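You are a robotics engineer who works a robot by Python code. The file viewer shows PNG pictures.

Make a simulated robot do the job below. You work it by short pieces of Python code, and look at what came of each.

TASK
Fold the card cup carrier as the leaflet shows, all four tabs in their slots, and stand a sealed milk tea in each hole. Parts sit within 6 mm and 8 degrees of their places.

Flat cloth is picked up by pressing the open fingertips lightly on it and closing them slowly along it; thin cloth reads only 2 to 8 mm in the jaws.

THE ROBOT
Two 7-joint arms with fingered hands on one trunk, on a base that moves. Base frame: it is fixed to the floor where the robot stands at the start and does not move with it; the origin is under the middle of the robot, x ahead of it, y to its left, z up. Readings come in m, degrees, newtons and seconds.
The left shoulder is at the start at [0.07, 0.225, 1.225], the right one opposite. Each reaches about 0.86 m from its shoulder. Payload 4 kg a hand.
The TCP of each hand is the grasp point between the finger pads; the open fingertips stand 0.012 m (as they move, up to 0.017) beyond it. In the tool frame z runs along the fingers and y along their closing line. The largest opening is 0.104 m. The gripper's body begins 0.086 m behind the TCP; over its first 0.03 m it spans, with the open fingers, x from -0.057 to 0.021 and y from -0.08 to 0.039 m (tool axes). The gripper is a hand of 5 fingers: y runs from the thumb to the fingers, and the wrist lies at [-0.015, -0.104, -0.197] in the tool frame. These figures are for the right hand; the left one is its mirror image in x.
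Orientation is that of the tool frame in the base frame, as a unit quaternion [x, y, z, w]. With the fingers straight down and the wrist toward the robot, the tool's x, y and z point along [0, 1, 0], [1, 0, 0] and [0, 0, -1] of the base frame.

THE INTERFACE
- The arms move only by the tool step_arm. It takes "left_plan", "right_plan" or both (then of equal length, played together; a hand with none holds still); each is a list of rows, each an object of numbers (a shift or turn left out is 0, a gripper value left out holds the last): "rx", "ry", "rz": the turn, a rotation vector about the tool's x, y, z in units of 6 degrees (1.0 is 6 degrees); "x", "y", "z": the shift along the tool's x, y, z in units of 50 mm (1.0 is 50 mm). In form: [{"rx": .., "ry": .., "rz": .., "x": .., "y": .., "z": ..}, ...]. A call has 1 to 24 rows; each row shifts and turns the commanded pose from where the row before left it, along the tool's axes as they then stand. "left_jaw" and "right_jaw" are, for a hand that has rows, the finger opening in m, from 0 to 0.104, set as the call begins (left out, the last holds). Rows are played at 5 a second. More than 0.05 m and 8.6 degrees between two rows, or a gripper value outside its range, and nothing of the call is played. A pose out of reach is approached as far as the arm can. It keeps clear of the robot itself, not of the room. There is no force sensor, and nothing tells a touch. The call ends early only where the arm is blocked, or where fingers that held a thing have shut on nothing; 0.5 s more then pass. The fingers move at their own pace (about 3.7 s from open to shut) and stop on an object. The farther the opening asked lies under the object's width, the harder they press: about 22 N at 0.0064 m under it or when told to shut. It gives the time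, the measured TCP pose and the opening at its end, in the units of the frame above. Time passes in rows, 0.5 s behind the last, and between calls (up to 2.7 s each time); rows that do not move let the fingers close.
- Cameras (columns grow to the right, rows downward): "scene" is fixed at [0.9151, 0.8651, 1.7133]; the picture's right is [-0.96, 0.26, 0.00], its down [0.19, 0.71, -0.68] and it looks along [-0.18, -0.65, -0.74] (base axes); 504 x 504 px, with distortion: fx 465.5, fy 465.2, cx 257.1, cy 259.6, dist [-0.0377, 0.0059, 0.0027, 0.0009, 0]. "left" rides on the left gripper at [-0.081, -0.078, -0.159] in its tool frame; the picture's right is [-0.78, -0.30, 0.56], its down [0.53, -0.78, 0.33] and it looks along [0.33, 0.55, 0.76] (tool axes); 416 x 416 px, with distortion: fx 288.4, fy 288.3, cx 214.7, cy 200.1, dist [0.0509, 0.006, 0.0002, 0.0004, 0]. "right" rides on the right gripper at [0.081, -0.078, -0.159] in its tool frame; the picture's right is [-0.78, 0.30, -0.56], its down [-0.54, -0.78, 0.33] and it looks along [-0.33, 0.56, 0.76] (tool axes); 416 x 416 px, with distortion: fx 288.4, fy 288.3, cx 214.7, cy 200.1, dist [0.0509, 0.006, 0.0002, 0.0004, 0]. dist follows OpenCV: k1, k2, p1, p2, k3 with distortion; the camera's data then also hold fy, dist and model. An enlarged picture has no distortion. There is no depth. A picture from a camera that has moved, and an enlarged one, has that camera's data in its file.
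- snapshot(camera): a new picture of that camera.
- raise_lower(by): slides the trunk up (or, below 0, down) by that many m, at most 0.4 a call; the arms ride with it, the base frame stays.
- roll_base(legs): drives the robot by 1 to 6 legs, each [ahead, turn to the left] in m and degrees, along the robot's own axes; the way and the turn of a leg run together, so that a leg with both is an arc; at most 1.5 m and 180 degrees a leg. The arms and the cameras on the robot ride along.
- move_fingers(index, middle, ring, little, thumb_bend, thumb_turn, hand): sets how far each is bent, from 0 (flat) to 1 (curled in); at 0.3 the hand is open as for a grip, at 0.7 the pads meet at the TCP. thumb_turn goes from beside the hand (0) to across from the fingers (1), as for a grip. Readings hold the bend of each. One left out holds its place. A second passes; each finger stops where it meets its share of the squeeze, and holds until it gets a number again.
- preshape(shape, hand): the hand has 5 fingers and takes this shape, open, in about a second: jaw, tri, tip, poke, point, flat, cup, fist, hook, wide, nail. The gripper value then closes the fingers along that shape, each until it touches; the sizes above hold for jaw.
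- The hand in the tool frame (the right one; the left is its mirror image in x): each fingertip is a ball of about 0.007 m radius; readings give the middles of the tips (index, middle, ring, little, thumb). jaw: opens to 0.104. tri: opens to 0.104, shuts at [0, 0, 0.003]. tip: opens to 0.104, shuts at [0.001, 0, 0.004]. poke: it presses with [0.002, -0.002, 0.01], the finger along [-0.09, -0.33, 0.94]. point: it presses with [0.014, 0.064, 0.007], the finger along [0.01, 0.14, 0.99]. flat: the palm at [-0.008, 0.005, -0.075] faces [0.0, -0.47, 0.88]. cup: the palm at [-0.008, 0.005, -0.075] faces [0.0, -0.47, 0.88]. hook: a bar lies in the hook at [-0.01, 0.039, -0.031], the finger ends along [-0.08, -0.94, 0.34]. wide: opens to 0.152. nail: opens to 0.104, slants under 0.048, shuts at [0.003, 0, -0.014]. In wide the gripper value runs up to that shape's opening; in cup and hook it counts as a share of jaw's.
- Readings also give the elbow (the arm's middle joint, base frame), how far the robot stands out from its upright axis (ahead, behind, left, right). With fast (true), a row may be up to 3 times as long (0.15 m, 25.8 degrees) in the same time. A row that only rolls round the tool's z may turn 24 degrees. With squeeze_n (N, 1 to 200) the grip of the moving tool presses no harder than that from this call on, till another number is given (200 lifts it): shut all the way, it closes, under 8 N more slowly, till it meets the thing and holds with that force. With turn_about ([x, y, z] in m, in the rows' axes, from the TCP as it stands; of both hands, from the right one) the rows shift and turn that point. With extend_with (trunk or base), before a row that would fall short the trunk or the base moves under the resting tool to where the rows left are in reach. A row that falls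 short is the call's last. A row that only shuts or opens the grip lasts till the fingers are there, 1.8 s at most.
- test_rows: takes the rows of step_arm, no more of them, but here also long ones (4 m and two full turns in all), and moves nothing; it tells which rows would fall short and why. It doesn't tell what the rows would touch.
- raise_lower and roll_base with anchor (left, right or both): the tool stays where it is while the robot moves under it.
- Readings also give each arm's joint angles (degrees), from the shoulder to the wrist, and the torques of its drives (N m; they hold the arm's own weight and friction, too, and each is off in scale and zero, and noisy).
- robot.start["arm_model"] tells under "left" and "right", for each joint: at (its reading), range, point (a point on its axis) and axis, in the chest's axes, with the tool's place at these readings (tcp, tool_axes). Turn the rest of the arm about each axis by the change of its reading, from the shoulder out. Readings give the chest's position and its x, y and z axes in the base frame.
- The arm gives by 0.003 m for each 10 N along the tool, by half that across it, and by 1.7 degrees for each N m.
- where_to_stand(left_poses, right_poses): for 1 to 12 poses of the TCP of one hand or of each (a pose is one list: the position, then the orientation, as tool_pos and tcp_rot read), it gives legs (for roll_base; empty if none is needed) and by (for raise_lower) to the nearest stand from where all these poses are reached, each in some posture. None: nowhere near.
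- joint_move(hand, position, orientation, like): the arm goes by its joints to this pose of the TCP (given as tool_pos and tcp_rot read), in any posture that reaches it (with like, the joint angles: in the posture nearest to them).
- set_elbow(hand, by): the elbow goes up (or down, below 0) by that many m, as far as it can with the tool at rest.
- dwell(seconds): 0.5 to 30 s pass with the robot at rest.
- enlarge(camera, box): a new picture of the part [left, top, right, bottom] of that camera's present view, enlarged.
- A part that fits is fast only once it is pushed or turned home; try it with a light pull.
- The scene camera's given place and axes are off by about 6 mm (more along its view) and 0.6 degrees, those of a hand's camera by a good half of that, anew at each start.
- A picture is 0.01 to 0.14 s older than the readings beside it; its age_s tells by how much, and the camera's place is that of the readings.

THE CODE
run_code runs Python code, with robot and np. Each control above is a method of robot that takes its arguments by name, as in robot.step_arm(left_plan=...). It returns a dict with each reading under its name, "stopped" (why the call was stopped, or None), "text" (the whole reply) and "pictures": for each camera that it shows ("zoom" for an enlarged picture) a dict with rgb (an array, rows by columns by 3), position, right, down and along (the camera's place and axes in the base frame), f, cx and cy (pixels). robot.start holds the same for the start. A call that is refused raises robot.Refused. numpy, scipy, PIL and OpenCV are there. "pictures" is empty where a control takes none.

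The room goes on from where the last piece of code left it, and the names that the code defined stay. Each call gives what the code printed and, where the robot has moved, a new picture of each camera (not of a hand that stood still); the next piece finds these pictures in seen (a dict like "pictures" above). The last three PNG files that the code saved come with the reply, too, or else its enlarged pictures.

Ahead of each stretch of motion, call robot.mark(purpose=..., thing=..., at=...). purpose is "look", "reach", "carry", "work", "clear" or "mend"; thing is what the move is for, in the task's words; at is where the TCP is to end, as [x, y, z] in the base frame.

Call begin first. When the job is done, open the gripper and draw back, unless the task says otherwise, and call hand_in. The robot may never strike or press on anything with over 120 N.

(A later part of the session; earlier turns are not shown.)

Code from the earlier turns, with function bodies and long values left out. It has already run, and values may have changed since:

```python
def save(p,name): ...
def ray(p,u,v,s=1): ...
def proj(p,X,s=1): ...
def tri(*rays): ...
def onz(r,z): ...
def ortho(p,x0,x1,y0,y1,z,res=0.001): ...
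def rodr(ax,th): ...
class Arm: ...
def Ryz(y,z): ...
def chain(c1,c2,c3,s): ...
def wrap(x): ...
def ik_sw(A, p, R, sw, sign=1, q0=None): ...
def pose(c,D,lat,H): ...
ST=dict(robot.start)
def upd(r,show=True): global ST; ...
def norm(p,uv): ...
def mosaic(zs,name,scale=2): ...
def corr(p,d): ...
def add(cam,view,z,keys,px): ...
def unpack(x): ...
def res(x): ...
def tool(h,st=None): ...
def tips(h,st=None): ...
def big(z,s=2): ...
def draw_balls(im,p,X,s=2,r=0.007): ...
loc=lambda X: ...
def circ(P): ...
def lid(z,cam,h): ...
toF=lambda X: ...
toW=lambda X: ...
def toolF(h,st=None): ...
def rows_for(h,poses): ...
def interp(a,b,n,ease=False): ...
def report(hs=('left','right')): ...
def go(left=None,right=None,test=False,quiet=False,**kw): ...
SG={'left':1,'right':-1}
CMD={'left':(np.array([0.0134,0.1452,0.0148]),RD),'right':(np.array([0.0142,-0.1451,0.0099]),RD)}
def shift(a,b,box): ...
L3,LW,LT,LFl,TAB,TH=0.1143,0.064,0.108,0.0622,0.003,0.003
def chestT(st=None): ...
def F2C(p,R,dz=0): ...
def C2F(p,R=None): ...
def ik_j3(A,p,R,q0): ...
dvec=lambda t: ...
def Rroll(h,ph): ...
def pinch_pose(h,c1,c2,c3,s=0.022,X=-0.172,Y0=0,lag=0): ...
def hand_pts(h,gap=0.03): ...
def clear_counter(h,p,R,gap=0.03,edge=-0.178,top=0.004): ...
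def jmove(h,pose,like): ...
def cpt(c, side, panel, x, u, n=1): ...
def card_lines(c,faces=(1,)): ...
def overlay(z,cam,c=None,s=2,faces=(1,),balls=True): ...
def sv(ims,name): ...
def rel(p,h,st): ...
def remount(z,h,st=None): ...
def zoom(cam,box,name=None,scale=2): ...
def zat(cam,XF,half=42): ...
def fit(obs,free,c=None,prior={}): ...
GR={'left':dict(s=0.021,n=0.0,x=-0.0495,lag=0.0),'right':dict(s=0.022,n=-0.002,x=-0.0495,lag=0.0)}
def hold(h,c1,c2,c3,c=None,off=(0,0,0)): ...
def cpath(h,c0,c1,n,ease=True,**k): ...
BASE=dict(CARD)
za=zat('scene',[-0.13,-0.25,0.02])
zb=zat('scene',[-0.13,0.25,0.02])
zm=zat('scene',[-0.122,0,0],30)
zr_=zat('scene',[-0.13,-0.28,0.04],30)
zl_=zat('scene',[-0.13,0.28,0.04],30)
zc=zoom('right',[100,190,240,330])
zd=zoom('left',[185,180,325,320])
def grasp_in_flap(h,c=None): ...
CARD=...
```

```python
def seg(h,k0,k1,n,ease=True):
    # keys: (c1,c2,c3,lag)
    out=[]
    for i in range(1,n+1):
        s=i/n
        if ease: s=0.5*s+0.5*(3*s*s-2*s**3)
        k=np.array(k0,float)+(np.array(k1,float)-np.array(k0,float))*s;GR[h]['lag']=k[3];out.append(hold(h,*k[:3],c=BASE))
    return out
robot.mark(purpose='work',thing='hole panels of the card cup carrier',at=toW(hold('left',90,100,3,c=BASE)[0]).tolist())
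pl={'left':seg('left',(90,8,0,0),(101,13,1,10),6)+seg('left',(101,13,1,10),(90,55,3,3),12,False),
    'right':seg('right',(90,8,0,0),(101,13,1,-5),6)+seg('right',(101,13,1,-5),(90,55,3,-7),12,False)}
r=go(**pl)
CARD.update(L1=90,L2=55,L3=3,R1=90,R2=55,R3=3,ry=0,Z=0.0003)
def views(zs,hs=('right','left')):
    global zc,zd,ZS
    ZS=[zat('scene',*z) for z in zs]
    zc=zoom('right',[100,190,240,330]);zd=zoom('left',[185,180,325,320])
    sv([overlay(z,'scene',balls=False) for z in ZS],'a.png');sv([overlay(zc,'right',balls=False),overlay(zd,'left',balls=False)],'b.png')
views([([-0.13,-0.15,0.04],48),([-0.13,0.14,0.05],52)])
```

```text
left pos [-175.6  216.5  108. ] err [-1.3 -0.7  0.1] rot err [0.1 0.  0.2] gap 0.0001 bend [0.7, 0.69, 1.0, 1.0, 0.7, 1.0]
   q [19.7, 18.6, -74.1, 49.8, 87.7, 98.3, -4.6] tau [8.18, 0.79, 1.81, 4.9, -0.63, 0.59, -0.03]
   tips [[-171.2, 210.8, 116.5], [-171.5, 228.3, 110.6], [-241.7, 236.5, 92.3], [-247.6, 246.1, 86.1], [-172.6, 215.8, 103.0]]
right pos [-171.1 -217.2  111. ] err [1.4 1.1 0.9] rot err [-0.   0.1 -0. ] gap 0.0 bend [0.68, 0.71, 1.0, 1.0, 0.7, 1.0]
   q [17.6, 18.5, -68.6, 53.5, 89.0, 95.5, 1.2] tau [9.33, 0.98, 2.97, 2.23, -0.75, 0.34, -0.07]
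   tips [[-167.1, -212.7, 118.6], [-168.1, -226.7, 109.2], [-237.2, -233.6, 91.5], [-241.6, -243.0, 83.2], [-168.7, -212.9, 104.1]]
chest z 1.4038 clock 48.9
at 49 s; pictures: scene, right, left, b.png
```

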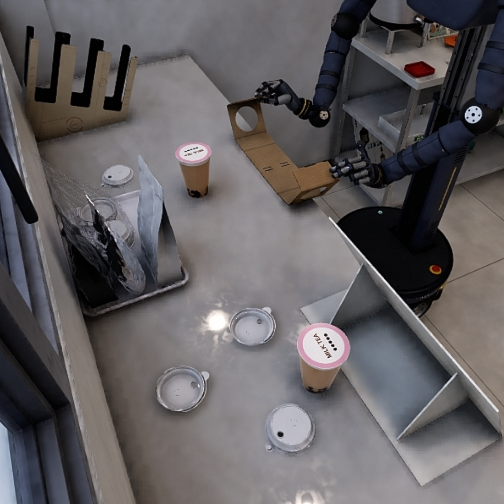

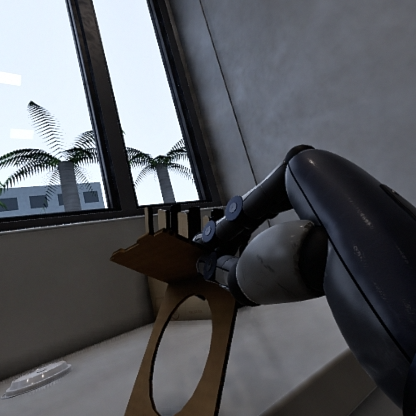

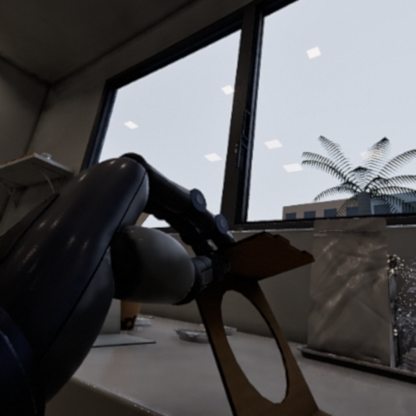

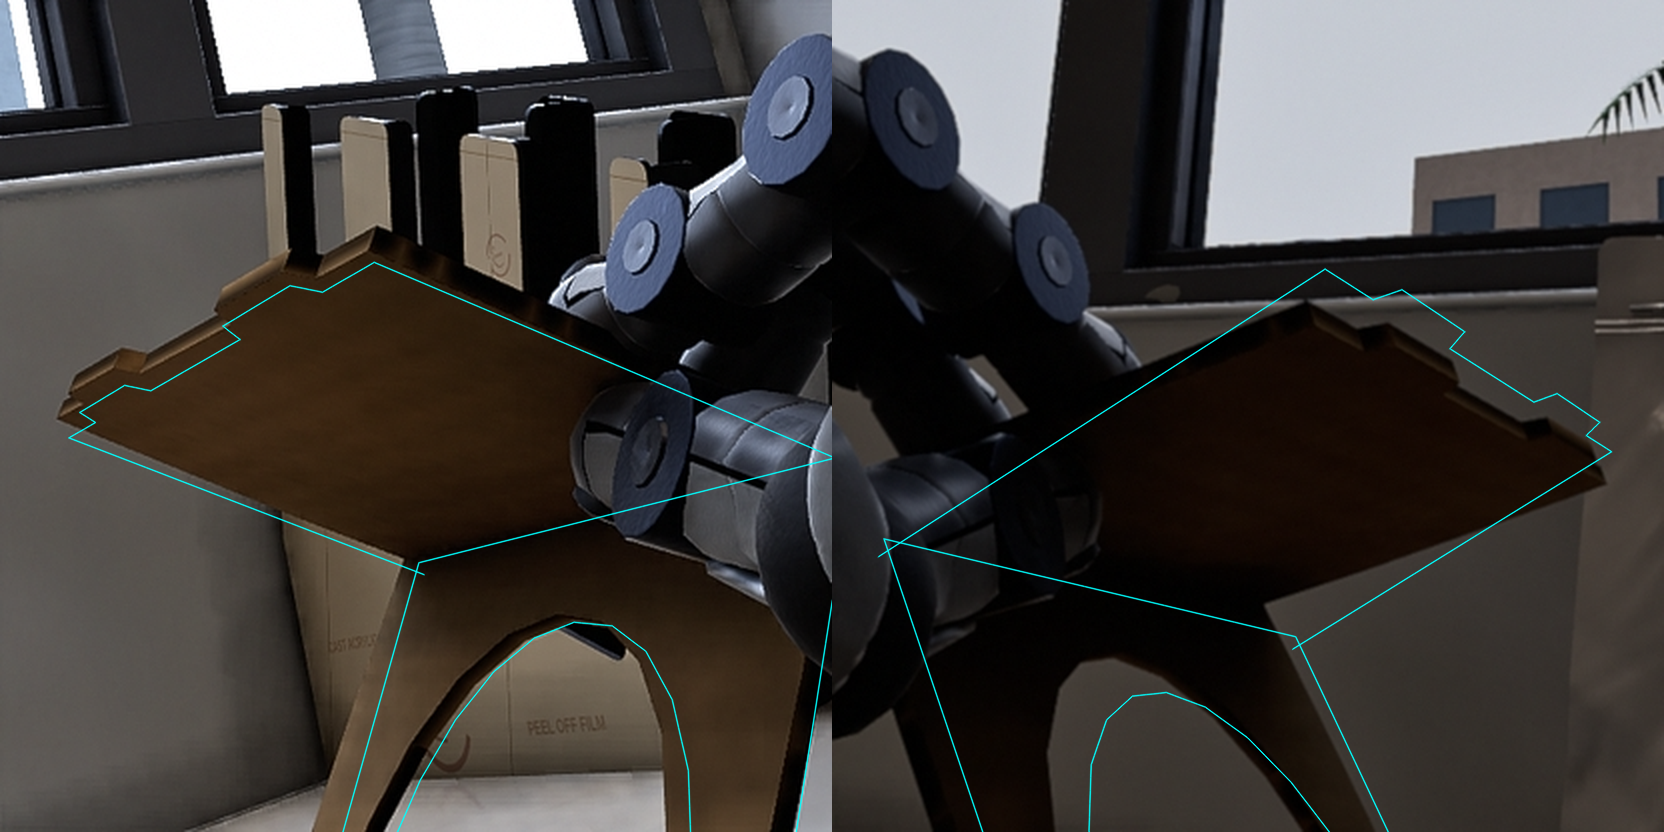

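View /workdir/runs/start0/a.png

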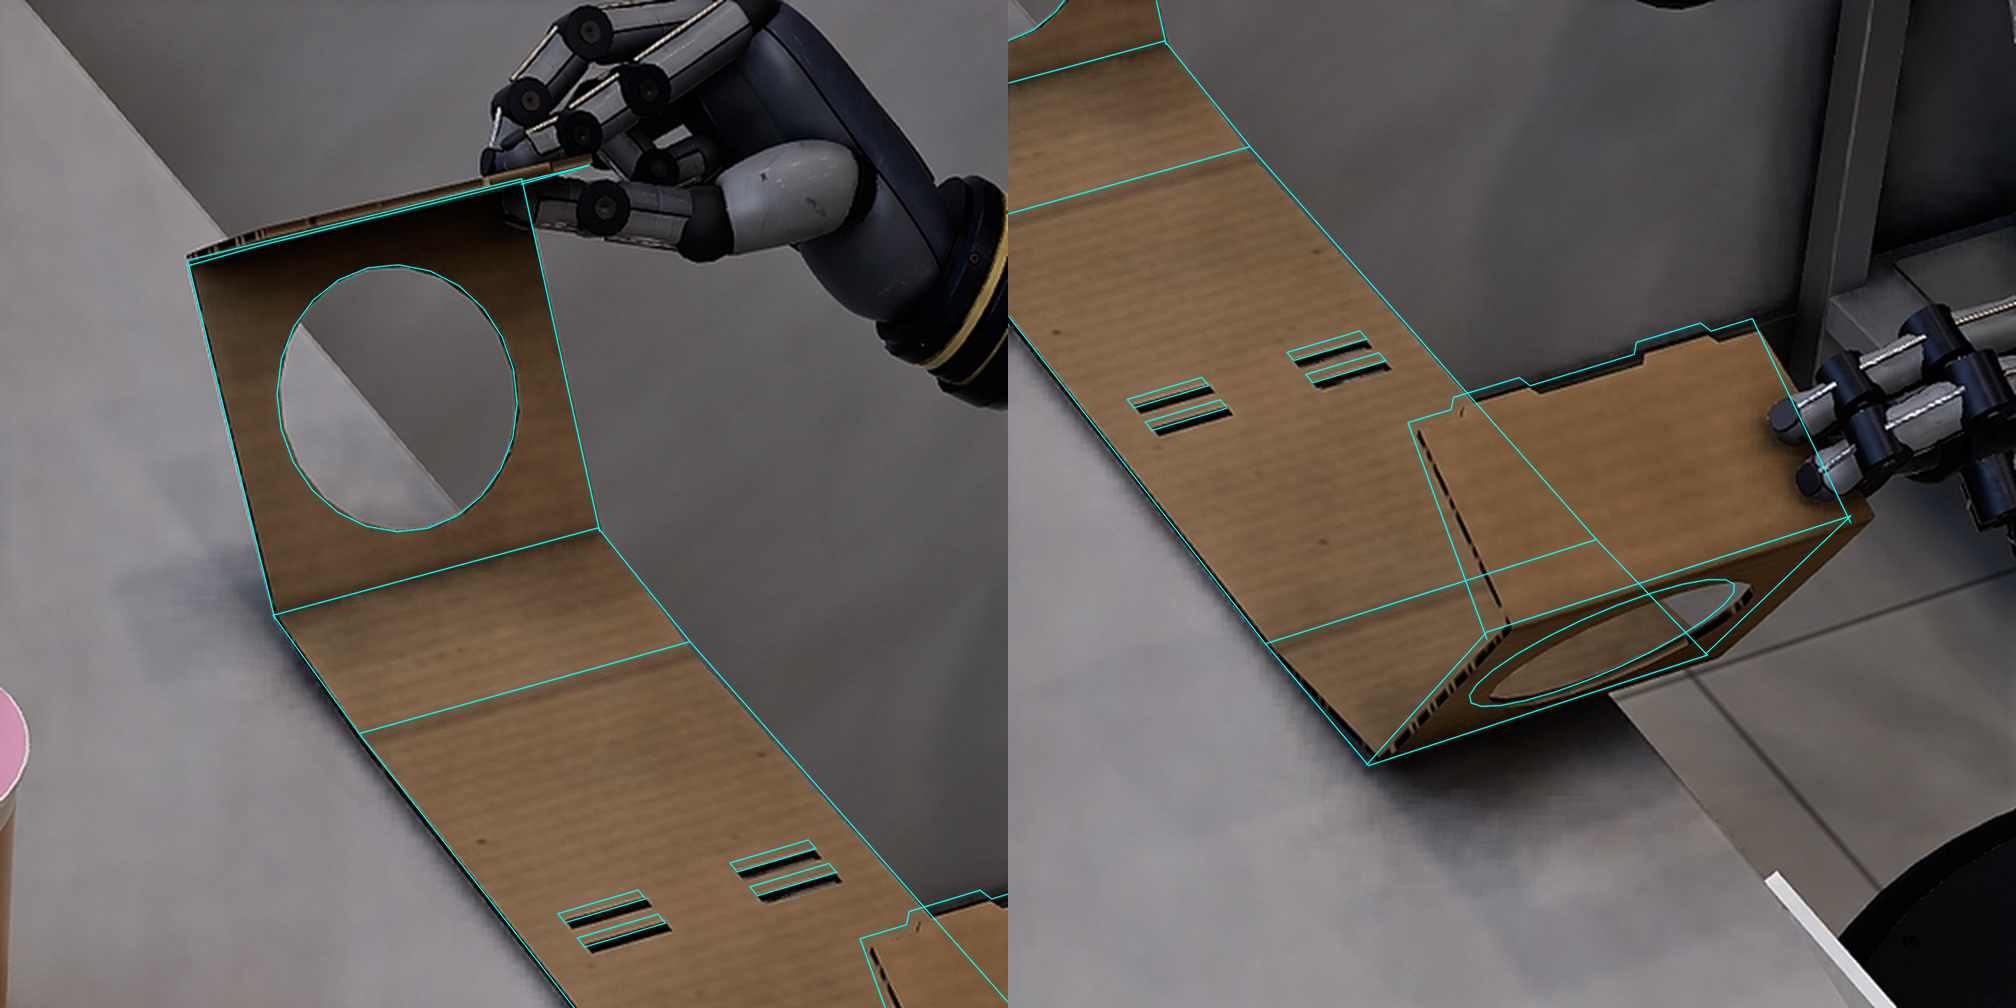

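```python
ALL=['X','Y','Z','yaw','ry','L1','L2','L3','R1','R2','R3']
CARD=fit([('right',zc,('R',3,-.053,LFl),(376,252)),('right',zc,('R',3,.053,LFl),(62,420)),('right',zc,('R',3,.056,.0015),(404,559)),
('left',zd,('L',3,-.053,LFl),(481,328)),('left',zd,('L',3,.053,LFl),(774,484)),('left',zd,('L',3,.056,.0015),(433,604)),
('scene',ZS[0],('R',0,.041,.0087),(562,921)),('scene',ZS[0],('L',0,-.041,.0087),(842,881)),('scene',ZS[0],('R',2,.056,.001),(276,613)),('scene',ZS[0],('R',2,-.056,.001),(599,527)),('scene',ZS[0],('R',3,.056,.0015),(187,261)),
('scene',ZS[1],('L',3,.053,LFl,-1),(413,430)),('scene',ZS[1],('L',3,.056,0,-1),(503,626)),('scene',ZS[1],('L',3,-.056,0,-1),(864,513)),('scene',ZS[1],('L',2,.056,0,-1),(368,762))],ALL,prior={'Z':(0.0005,0.001)})
for h in SG: grasp_in_flap(h)
sv([overlay(z,'scene',balls=False) for z in ZS],'a.png');sv([overlay(zc,'right',balls=False),overlay(zd,'left',balls=False)],'b.png')
```

```text
{'X': -120.5, 'Y': 2.7, 'Z': 0.2, 'yaw': 0.6, 'rx': 0.0, 'ry': -1.0, 'L1': 102.7, 'L2': 48.1, 'L3': 8.8, 'R1': 91.6, 'R2': 49.4, 'R3': 6.3} res px [-1.  0.  0. -1.  2.  1.  1.  0. -2. -1. -1.  1. -0. -1. -2.  1. -2. -1.  1.  1.  1. -1. -3. -0. -1. -1.  2. -0.  3. -0. -1.]
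left tips in flap (x,u,n) [[-46.3, 31.6, -4.7], [-46.6, 13.1, -5.3], [-47.9, 22.2, 6.2]] tcp [-50.8  23.2   1.2]
right tips in flap (x,u,n) [[-47.0, 31.9, -5.1], [-48.2, 14.9, -4.8], [-48.7, 23.9, 6.9]] tcp [-51.2  24.   -1.2]
at 49 s; pictures: b.png
```

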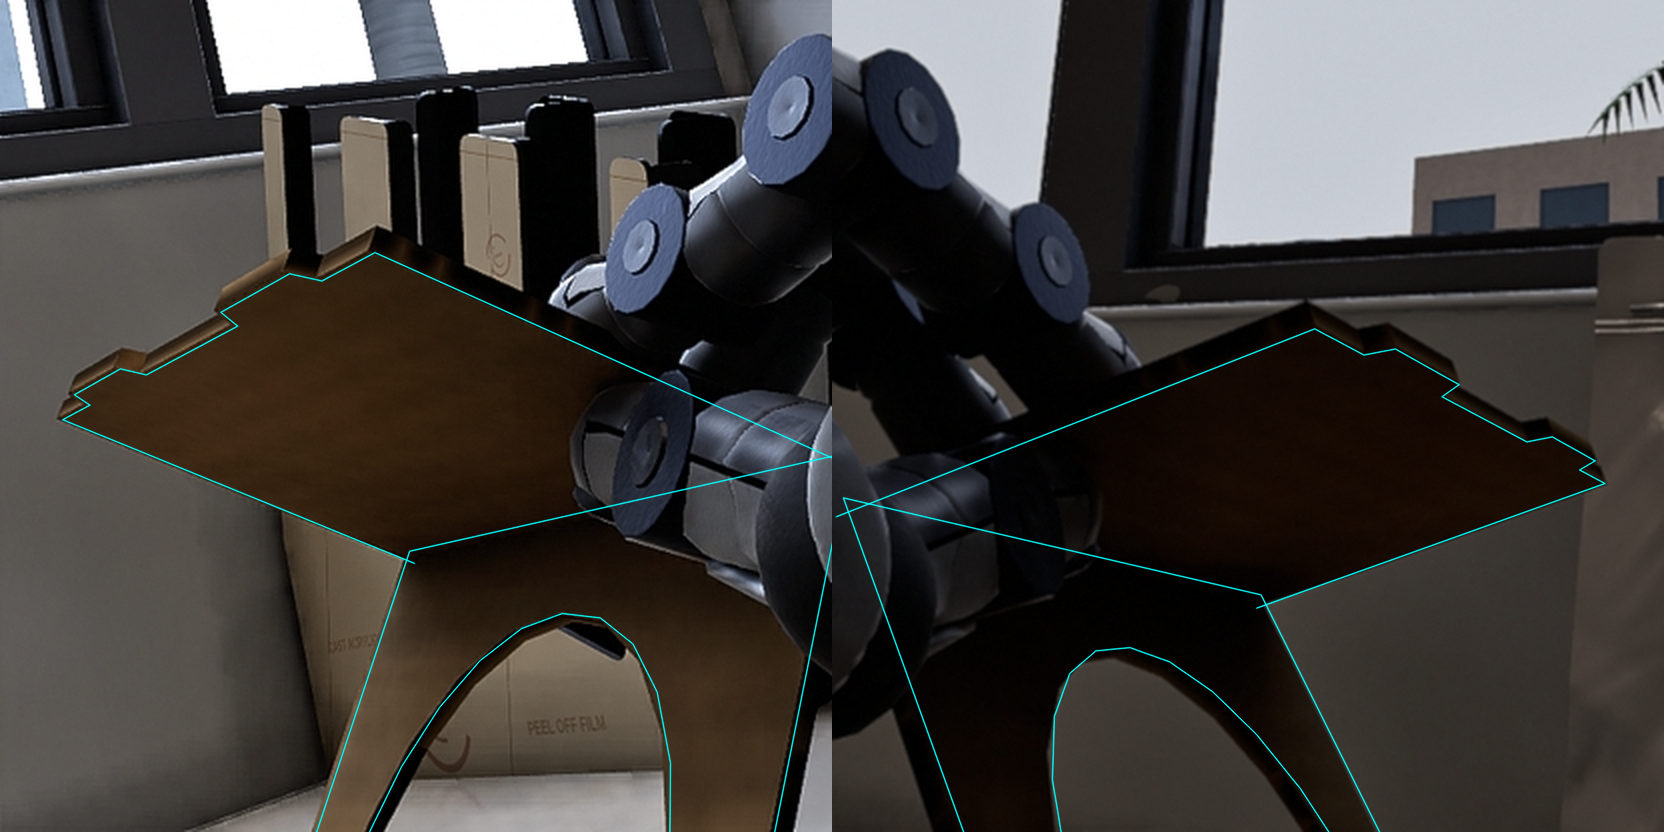

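```python
GR['left'].update(s=0.023,n=0.001);GR['right'].update(s=0.0235,n=-0.0012);BASE['Y']=0.001
pl={'left':seg('left',(93,50,7,1),(92,91,5,-8),10),'right':seg('right',(91,50,6.5,-6.5),(91.5,91,5,-2),10)}
r=go(**pl)
CARD.update(L1=92,L2=91,L3=5,R1=91.5,R2=91,R3=5)
def views(zs,hand=True):
    global zc,zd,ZS
    ZS=[zat('scene',*z) for z in zs]
    zc=zoom('right',[100,190,240,330]);zd=zoom('left',[185,180,325,320])
    sv([overlay(zc,'right',balls=False),overlay(zd,'left',balls=False)],'b.png');sv([overlay(ZS[0],'scene',balls=False)],'a.png')
    if len(ZS)>1: sv([overlay(ZS[1],'scene',balls=False)],'c.png')
views([([-0.13,-0.11,0.04],42),([-0.13,0.10,0.05],46)])
```

```text
left pos [-175.5  144.8  112.6] err [-1.5 -0.2  2. ] rot err [ 0.2 -0.2 -0. ] gap 0.0001 bend [0.7, 0.7, 1.0, 1.0, 0.7, 1.0]
   q [22.9, 16.5, -82.2, 47.7, 77.3, 96.4, -31.0] tau [9.3, 1.02, 2.42, 4.46, -0.32, 0.64, 0.14]
   tips [[-171.7, 136.2, 118.8], [-171.5, 150.9, 120.1], [-241.4, 170.1, 108.4], [-247.3, 181.5, 107.6], [-172.8, 144.1, 106.3]]
right pos [-172.7 -140.3  112.5] err [ 0.1  2.2 -0.4] rot err [ 0.1 -0.3 -0.1] gap 0.0 bend [0.68, 0.71, 1.0, 1.0, 0.7, 1.0]
   q [22.8, 18.2, -81.5, 49.3, 74.4, 94.3, -35.3] tau [10.88, 1.36, 3.73, 1.76, -0.28, 0.62, -0.11]
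   tips [[-168.6, -131.0, 115.3], [-169.6, -148.4, 117.9], [-238.7, -165.6, 109.6], [-243.2, -178.2, 110.3], [-169.9, -141.6, 104.2]]
chest z 1.4035 clock 51.4
at 51 s; pictures: scene, right, left, b.png, a.png, c.png
```

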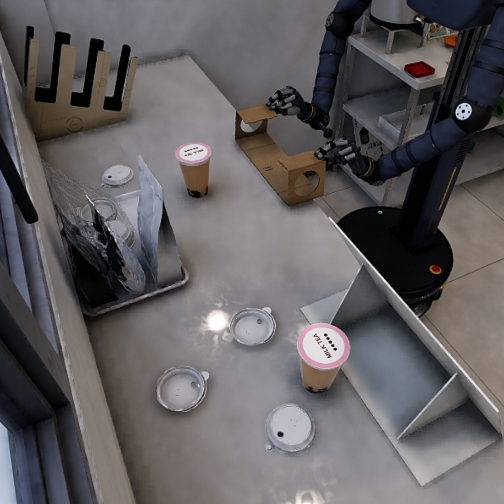

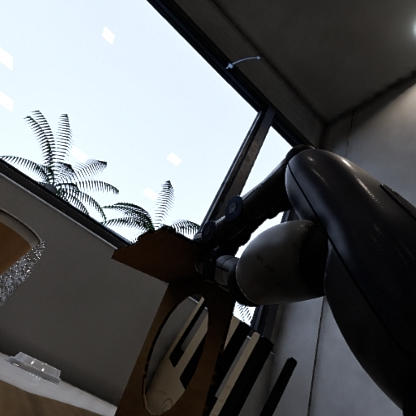

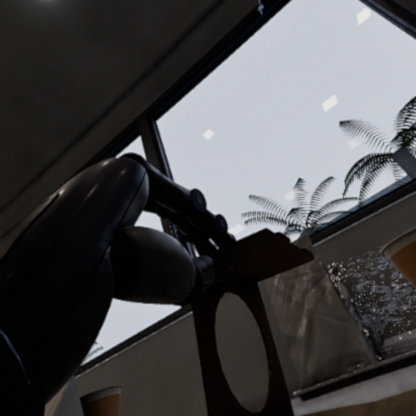

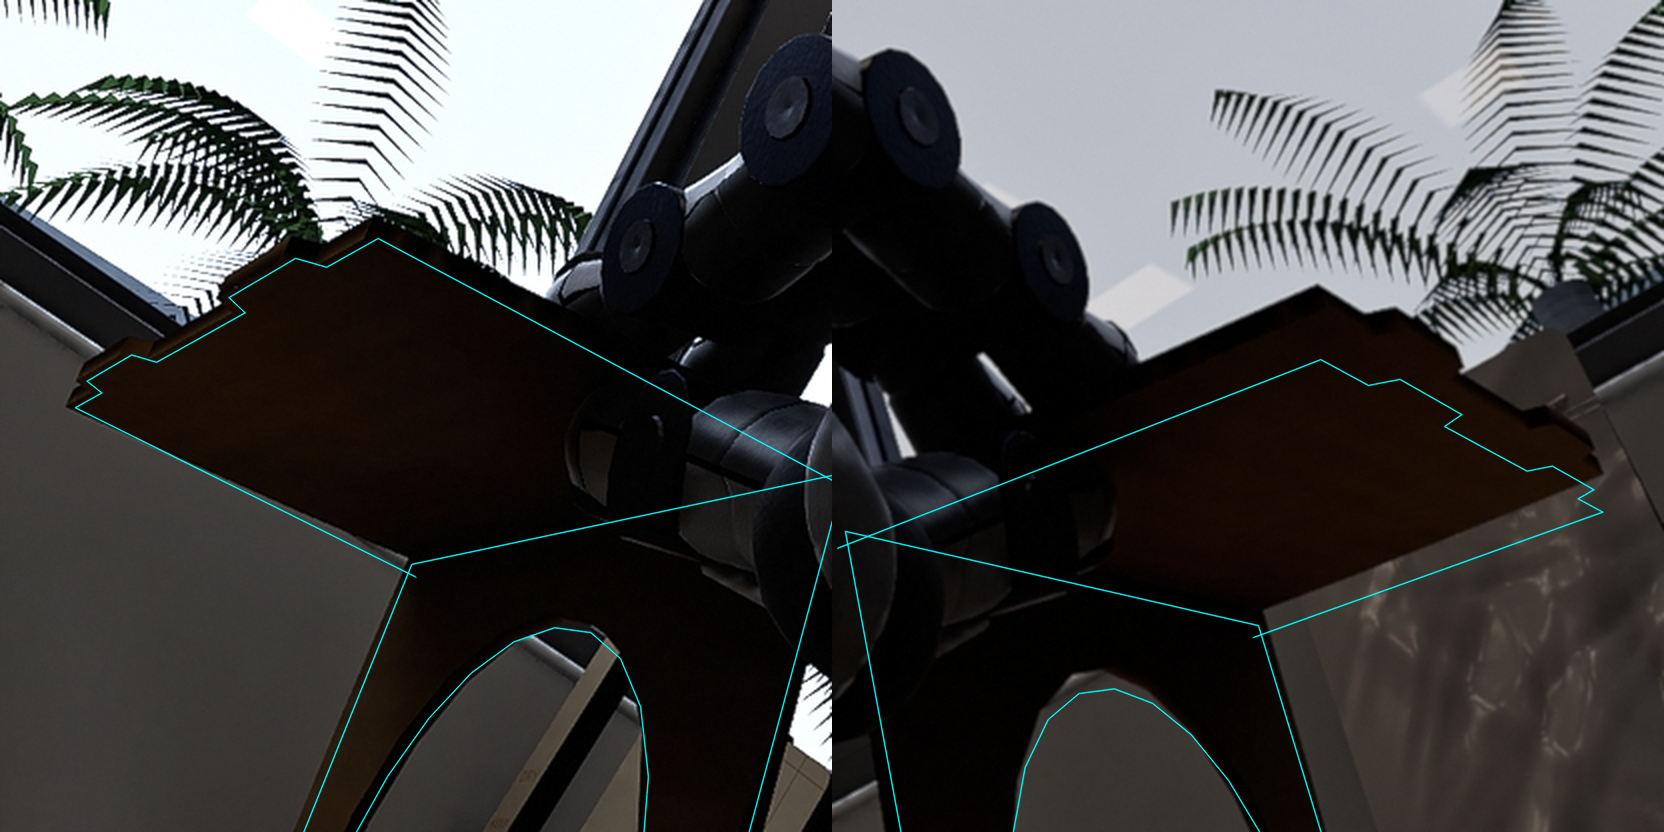

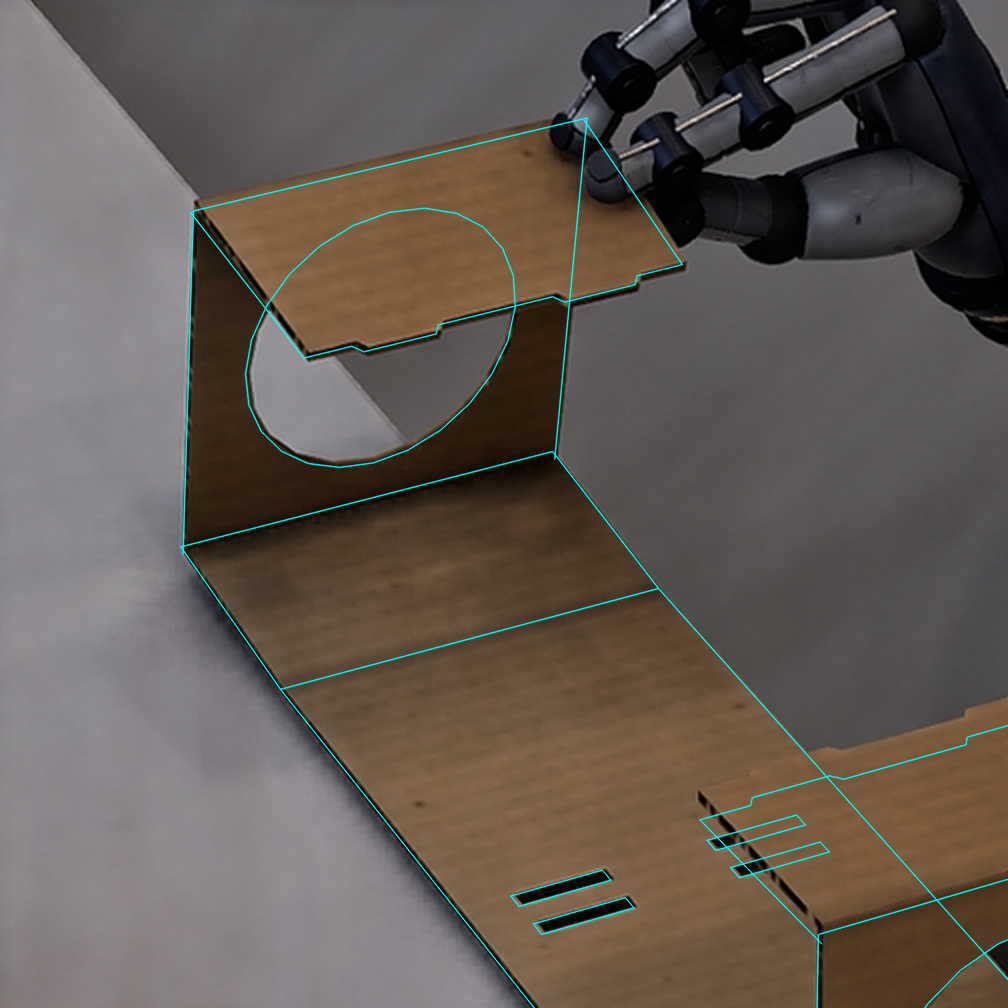

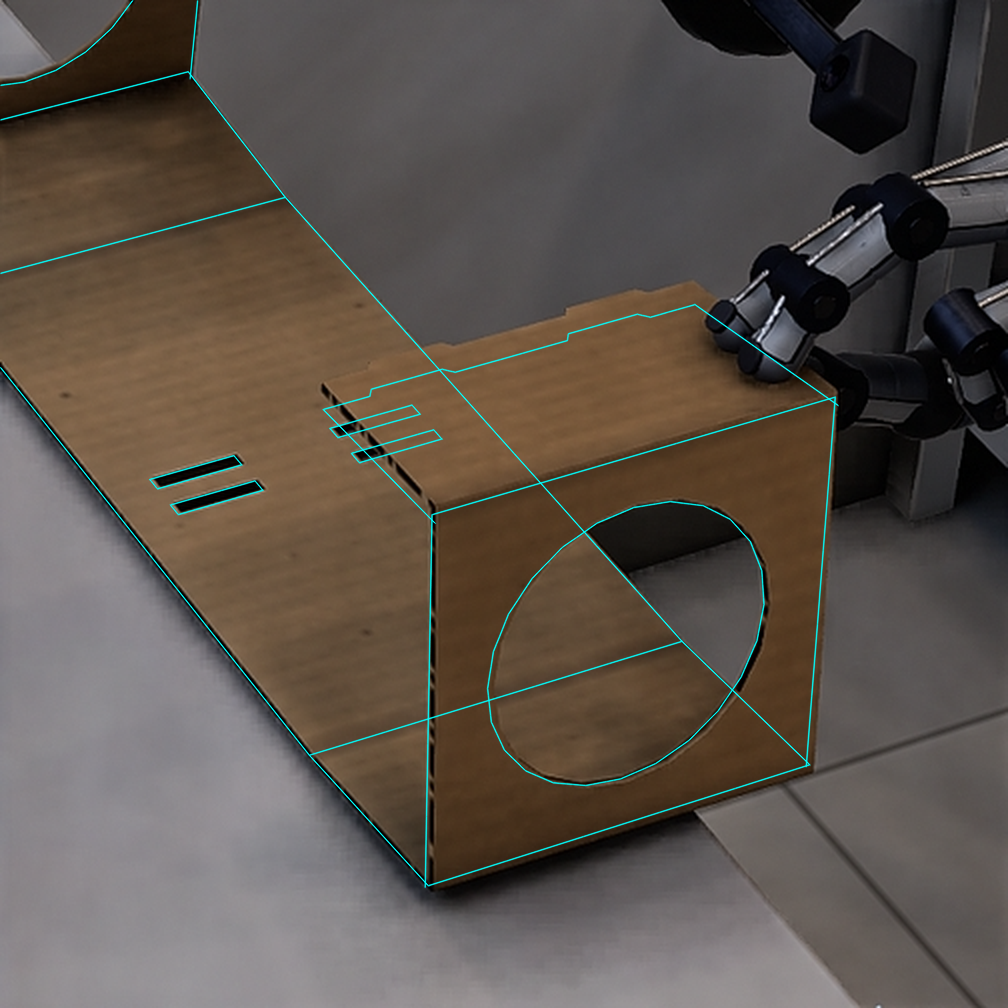

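```python
CARD=fit([('right',zc,('R',3,.053,LFl),(68,407)),('right',zc,('R',3,.056,.0015),(408,559)),
('left',zd,('L',3,-.053,LFl,-1),(486,285)),('left',zd,('L',3,.053,LFl),(771,473)),('left',zd,('L',3,.056,.0015),(432,611)),
('scene',ZS[0],('R',0,.041,.0087),(513,896)),('scene',ZS[0],('L',0,.015,.0087),(636,908)),('scene',ZS[0],('R',2,.056,.0015),(187,547)),('scene',ZS[0],('R',2,-.056,.0015),(557,452)),('scene',ZS[0],('R',3,.053,LFl,-1),(308,352)),('scene',ZS[0],('R',3,-.053,LFl,-1),(687,260)),
('scene',ZS[1],('L',3,.053,LFl,-1),(322,381)),('scene',ZS[1],('L',3,-.053,LFl,-1),(695,281)),('scene',ZS[1],('L',3,.056,0,-1),(432,503)),('scene',ZS[1],('L',2,-.056,0,-1),(814,769)),('scene',ZS[1],('L',2,.056,0,-1),(434,887))],ALL,prior={'Z':(0.0005,0.001)})
for h in SG: grasp_in_flap(h)
def hand_clear(pl_,pr_,gl=0,gr=0):
    A_=hand_pts('left',gl);B_=hand_pts('right',gr);a_=pl_[0]+A_[:,:3]@pl_[1].T;b_=pr_[0]+B_[:,:3]@pr_[1].T
    D=np.linalg.norm(a_[:,None]-b_[None],axis=2)-A_[:,3][:,None]-B_[:,3][None];return round(float(D.min()),3),np.unravel_index(D.argmin(),D.shape)
g0=GR['left']['lag']
for c3 in (5,20,40,60,75,90):
    GR['left']['lag']=0;ps=hold('left',90,90,c3,c=BASE);print(c3,hand_clear(ps,CMD['right']),clear_counter('left',*ps,gap=0))
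GR['left']['lag']=g0
```

```text
{'X': -120.5, 'Y': 3.9, 'Z': 0.7, 'yaw': 0.6, 'rx': 0.0, 'ry': -1.3, 'L1': 88.1, 'L2': 91.2, 'L3': 6.7, 'R1': 93.8, 'R2': 90.1, 'R3': 5.9} res px [ 0. -0.  0. -0. -2.  3. -0.  3.  2.  3. -0. -0.  0.  0. -2. -0.  0.  1.  1. -0. -0.  0. -1. -5. -2. -7.  1. -6.  1. -1. -0.  0.  0.]
left tips in flap (x,u,n) [[-46.9, 29.8, -6.4], [-46.5, 15.0, -6.2], [-48.3, 23.1, 6.8]] tcp [-50.7  21.8   0.6]
right tips in flap (x,u,n) [[-46.9, 31.8, -5.8], [-48.1, 14.2, -5.4], [-48.5, 23.3, 7.0]] tcp [-51.2  23.1  -1.5]
5 (0.086, (np.int64(20), np.int64(20))) (np.float64(0.07773886361309361), np.int64(10))
20 (0.081, (np.int64(20), np.int64(20))) (np.float64(0.0832187990555347), np.int64(10))
40 (0.082, (np.int64(20), np.int64(20))) (np.float64(0.08044329753202033), np.int64(10))
60 (0.091, (np.int64(20), np.int64(20))) (np.float64(0.06654444667024285), np.int64(10))
75 (0.076, (np.int64(13), np.int64(20))) (np.float64(0.04984416884629797), np.int64(10))
90 (0.062, (np.int64(16), np.int64(20))) (np.float64(0.0188229207021747), np.int64(3))
at 51 s; pictures: none, as the robot has not moved
```

```python
GR['left'].update(s=0.0225,n=0.001);BASE['Y']=0.0025
robot.mark(purpose='work',thing='left wall and tabs of the card cup carrier',at=toW(hold('left',90,90,90,c=BASE)[0]).tolist())
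pl=seg('left',(90,91.5,5,-6.5),(90,91,72,-2),15)
r=go(left=pl)
CARD.update(L1=90,L2=91,L3=72)
views([([-0.13,-0.09,0.04],42),([-0.13,0.05,0.04],42)])
```

```text
left pos [-176.7   28.8   70.8] err [-3.2  1.3 -1.7] rot err [0.1 0.1 0.1] gap 0.0001 bend [0.69, 0.71, 1.0, 1.0, 0.7, 1.0]
   q [28.1, 21.1, -90.4, 63.9, 71.2, 57.7, -99.8] tau [9.62, 0.07, 3.86, 6.19, -0.34, 1.2, 0.04]
   tips [[-172.5, 20.1, 65.3], [-173.0, 26.5, 80.5], [-242.7, 40.6, 93.6], [-248.6, 45.1, 104.1], [-173.7, 33.9, 67.0]]
right pos [-172.5 -140.4  112.2] err [ 0.3  2.1 -0.7] rot err [ 0.2 -0.2  0.1] gap 0.0 bend [0.68, 0.71, 1.0, 1.0, 0.7, 1.0]
   q [22.8, 18.2, -81.4, 49.1, 74.4, 94.3, -35.1] tau [11.36, 0.85, 3.74, 1.78, -0.51, 0.85, -0.07]
   tips [[-168.4, -131.1, 115.0], [-169.4, -148.5, 117.6], [-238.5, -165.9, 109.4], [-242.9, -178.5, 110.0], [-169.7, -141.7, 103.9]]
chest z 1.4036 clock 54.7
at 55 s; pictures: scene, left, b.png, a.png, c.png
```

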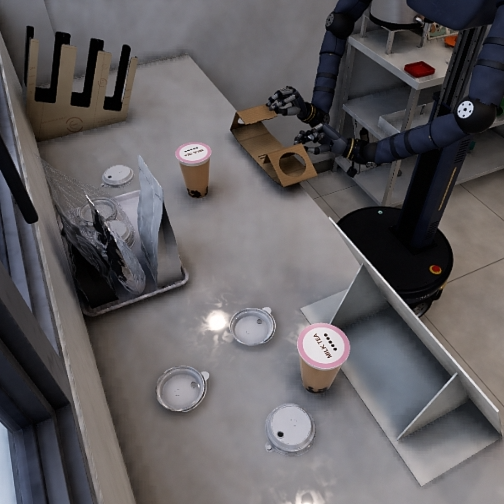

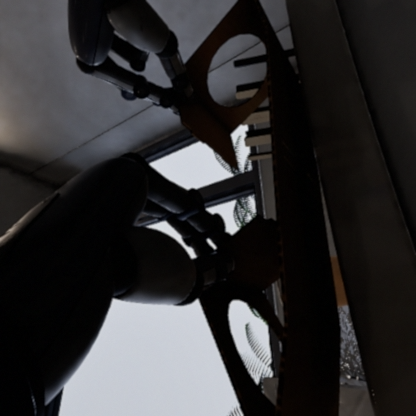

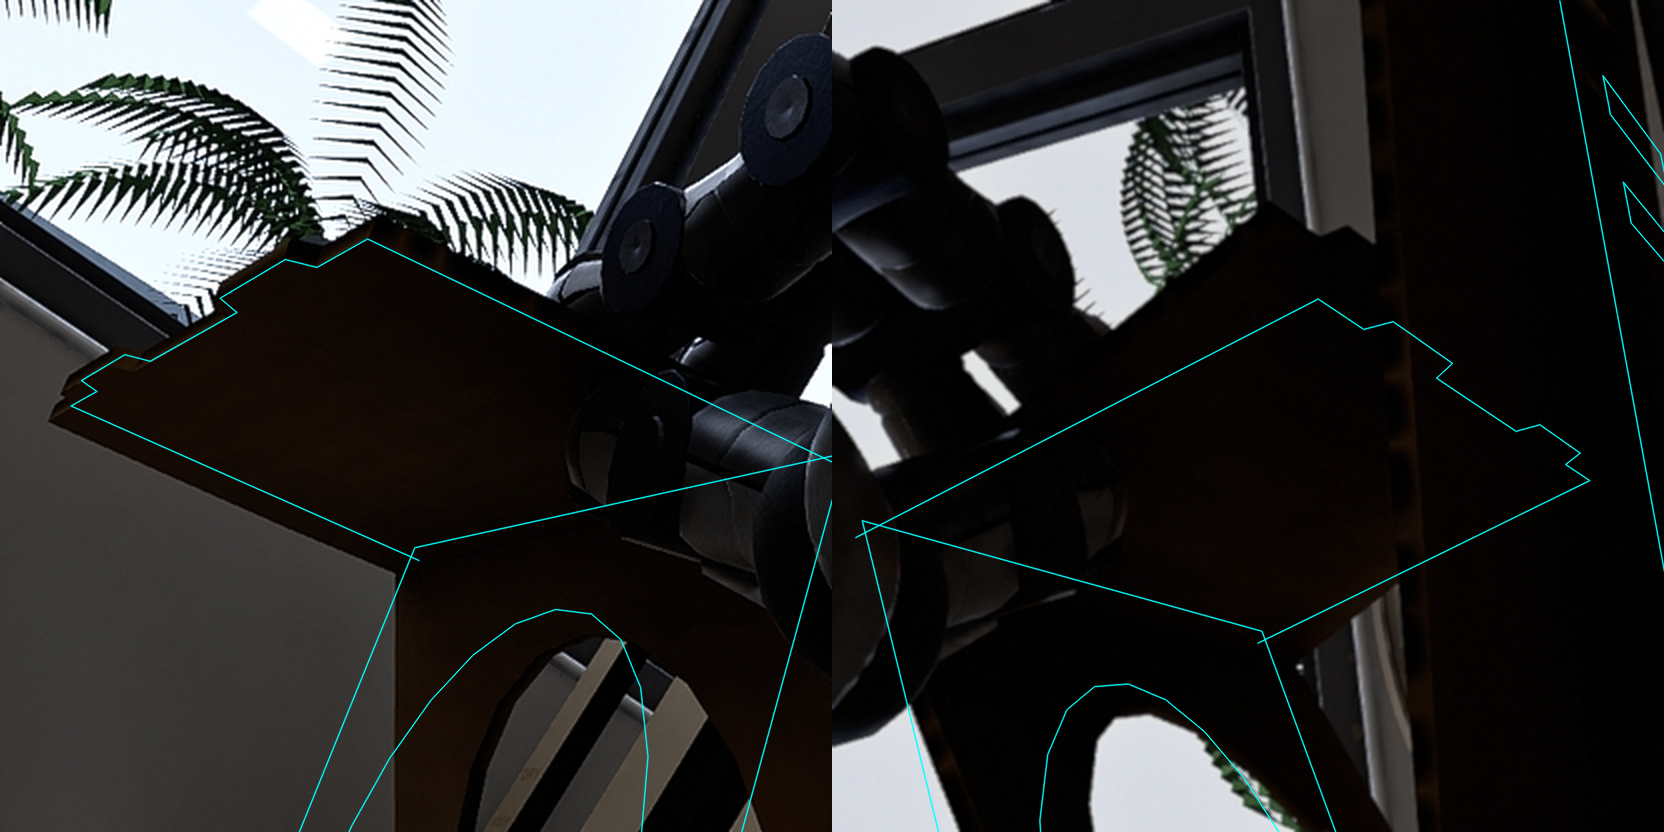

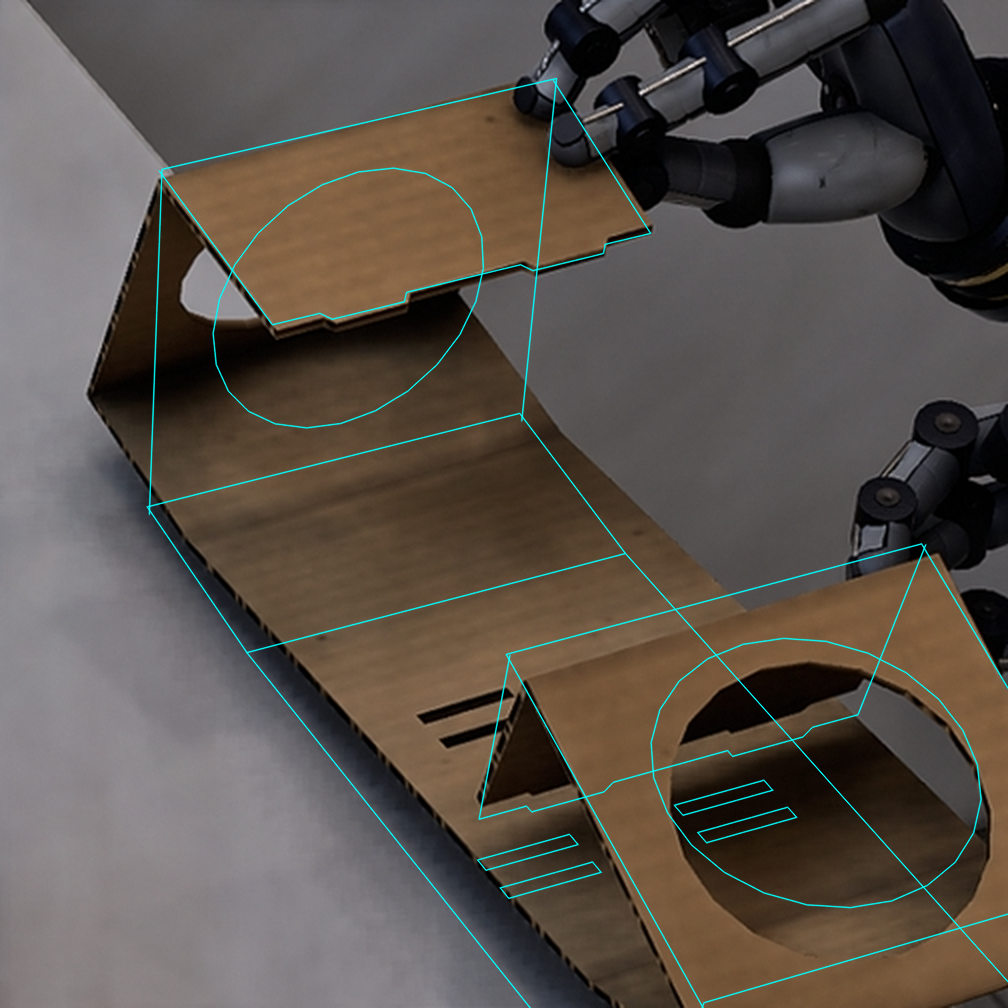

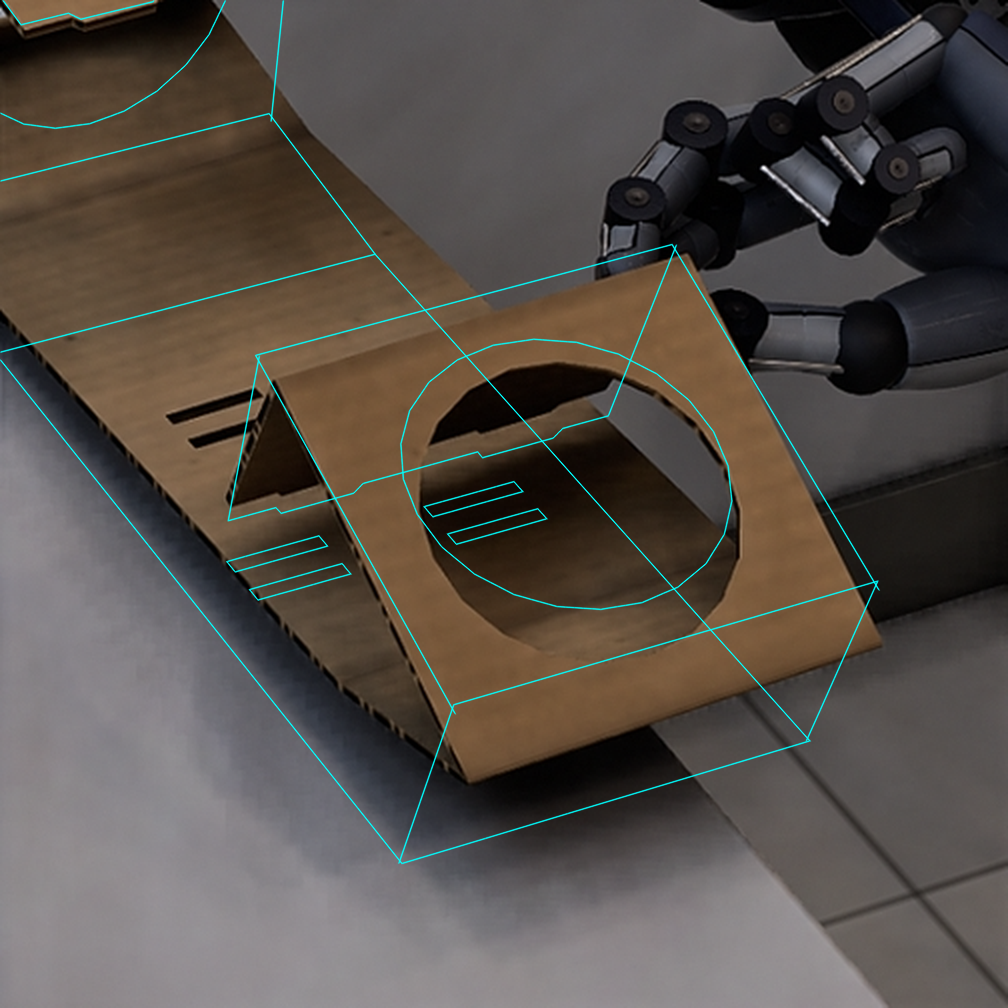

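```python
CARD.update(Y=-0.03,Z=0.015,L3=25,L2=130,R2=108,R1=75)
CARD=fit([('right',zc,('R',3,.053,LFl),(50,421)),('right',zc,('R',3,.056,.0015),(395,573)),
('left',zd,('L',3,-.053,LFl,-1),(436,201)),
('scene',ZS[0],('R',0,.041,.0087),(416,715)),('scene',ZS[0],('L',0,.041,.0087),(447,749)),('scene',ZS[0],('R',0,.015,.0087),(509,688)),('scene',ZS[0],('R',2,.056,.0015),(94,395)),('scene',ZS[0],('R',3,.053,LFl,-1),(276,331)),('scene',ZS[0],('R',3,-.053,LFl,-1),(651,225)),
('scene',ZS[0],('R',1,-.056,0),(566,438)),('scene',ZS[0],('R',0,.0462,.053),(323,637)),('scene',ZS[0],('R',0,-.0493,.0573),(637,533)),
('scene',ZS[1],('L',3,.053,LFl),(233,505)),('scene',ZS[1],('L',2,.056,LT,-1),(276,380)),('scene',ZS[1],('L',2,-.056,LT,-1),(689,254)),('scene',ZS[1],('L',2,-.056,0,-1),(883,641)),('scene',ZS[1],('L',2,.056,0,-1),(470,779))],ALL+['rx'])
for h in SG: grasp_in_flap(h)
def profile(c=None):
    c=c or CARD
    for k in 'LR': print(k,[(cpt(c,k,p,-0.03,u,0)[1:]*1000).round(1).tolist() for p,u in ((0,0.00635),(1,0),(2,0),(3,0),(3,LFl+TAB))])
profile()
ze=zoom('left',[60,0,416,416])
im=overlay(ze,'left',balls=False);im=(255*(im/255.)**0.5).astype(np.uint8)
sv([im],'b.png');sv([overlay(z,'scene',balls=False) for z in ZS],'a.png')
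```

```text
{'X': -124.7, 'Y': -40.3, 'Z': 16.7, 'yaw': 1.2, 'rx': 4.1, 'ry': 0.6, 'L1': 87.5, 'L2': 140.0, 'L3': 9.4, 'R1': 69.4, 'R2': 110.3, 'R3': 14.5} res px [ 1.  1. -1. -0. -1.  0.  0.  0.  0. -1. -2. -1. -1.  0.  2. -1.  3. -1. -3. -3. -1.  3.  2.  2. -3.  2.  0.  1.  2.  0.  2. -1. -2. -0.]
left tips in flap (x,u,n) [[-47.1, 30.4, -3.9], [-47.6, 14.0, -5.7], [-48.0, 22.2, 7.3]] tcp [-51.2  21.4   1.1]
right tips in flap (x,u,n) [[-46.6, 31.4, -5.8], [-48.0, 13.8, -5.2], [-48.0, 23.0, 7.1]] tcp [-50.9  22.8  -1.3]
L [[-34.7, 19.0], [73.0, 26.7], [135.2, 41.6], [38.6, 89.8], [7.0, 32.8]]
R [[-47.3, 18.1], [-155.0, 10.4], [-217.9, 21.9], [-162.7, 114.7], [-98.5, 103.2]]
at 55 s; pictures: b.png
```

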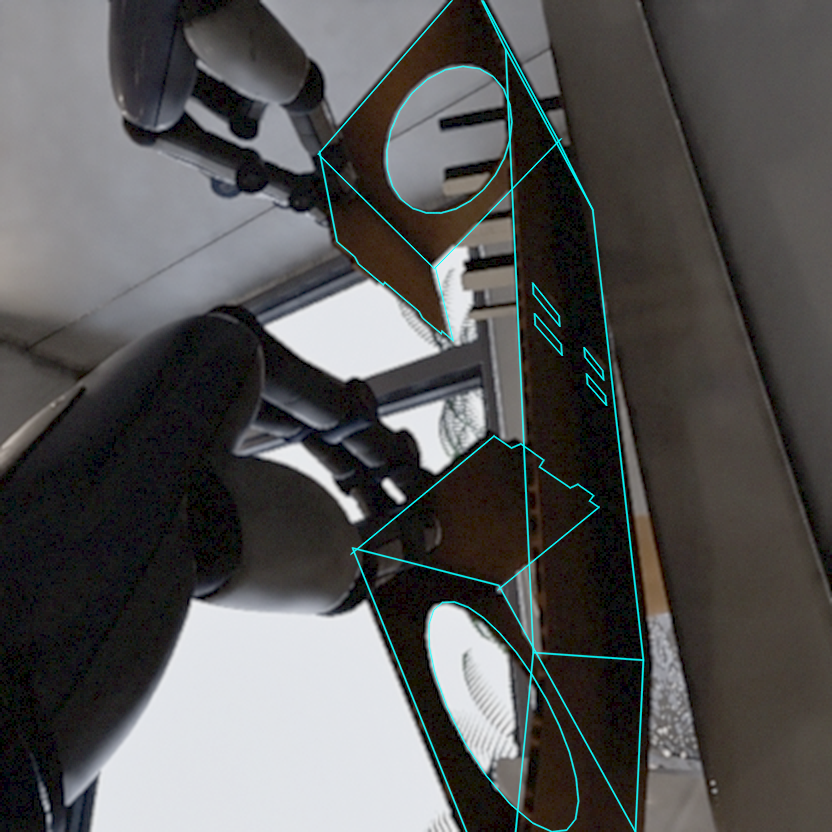

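```python
def cmove(h,ca,cb,n,lag0=None,lag1=None,ease=True,panel=3,extra=(0,0,0)):
    # carry the commanded pose along with the gripped panel as the card goes from state ca to cb; lag1-lag0: extra roll
    k=h[0].upper()
    def frame(c):
        o=cpt(c,k,panel,0,0,0);ex=cpt(c,k,panel,1,0,0)-o;eu=cpt(c,k,panel,0,1,0)-o;return o,np.c_[ex,eu,np.cross(ex,eu)]
    o0,M0=frame(ca);p0,R0_=CMD[h];out=[]
    for i in range(1,n+1):
        s=i/n
        if ease: s=0.5*s+0.5*(3*s*s-2*s**3)
        o,M=frame({q:ca[q]+(cb[q]-ca[q])*s for q in ca});D=M@M0.T
        out.append((o+D@(p0-o0)+np.array(extra)*s,rodr([1,0,0],SG[h]*np.radians((lag1 or 0)-(lag0 or 0))*s)@D@R0_))
    return out
def hand_roll(h,R=None):
    R=toolF(h)[1] if R is None else R;y=R[:,1];return np.degrees(np.arctan2(SG[h]*y[1],-y[2]))%360
T={**CARD,'Z':0.0005,'rx':0.0,'R1':93.5,'Y':-0.03}
pl={h:cmove(h,CARD,T,7) for h in SG}
robot.mark(purpose='mend',thing='card cup carrier',at=toW(pl['right'][-1][0]).tolist())
r=go(**pl);CARD=dict(T)
views([([-0.13,-0.11,0.04],42),([-0.13,0.04,0.04],42)])
```

```text
left pos [-174.3   42.9   51. ] err [-0.7  1.4 -0.2] rot err [ 0.3  0.2 -0.1] gap 0.0001 bend [0.69, 0.7, 1.0, 1.0, 0.7, 1.0]
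   q [27.5, 18.3, -91.6, 54.7, 67.9, 63.7, -90.1] tau [9.4, -0.09, 3.39, 4.51, -0.27, 1.33, 0.11]
   tips [[-170.1, 31.6, 43.5], [-170.5, 40.7, 60.6], [-240.2, 56.5, 72.9], [-246.1, 61.6, 83.1], [-171.1, 47.8, 48.0]]
right pos [-170.5 -127.4   94.5] err [ 2.4  1.  -1.2] rot err [ 0.2  0.1 -0. ] gap 0.0 bend [0.68, 0.71, 1.0, 1.0, 0.7, 1.0]
   q [24.7, 23.0, -85.2, 52.4, 65.9, 83.5, -56.3] tau [11.04, 1.93, 4.33, 1.34, -0.28, 1.12, -0.06]
   tips [[-166.4, -117.8, 92.6], [-167.7, -132.6, 103.4], [-236.4, -151.4, 103.8], [-240.8, -162.2, 110.3], [-167.6, -132.4, 87.8]]
chest z 1.4036 clock 56.6
at 57 s; pictures: scene, right, left, b.png, a.png, c.png
```

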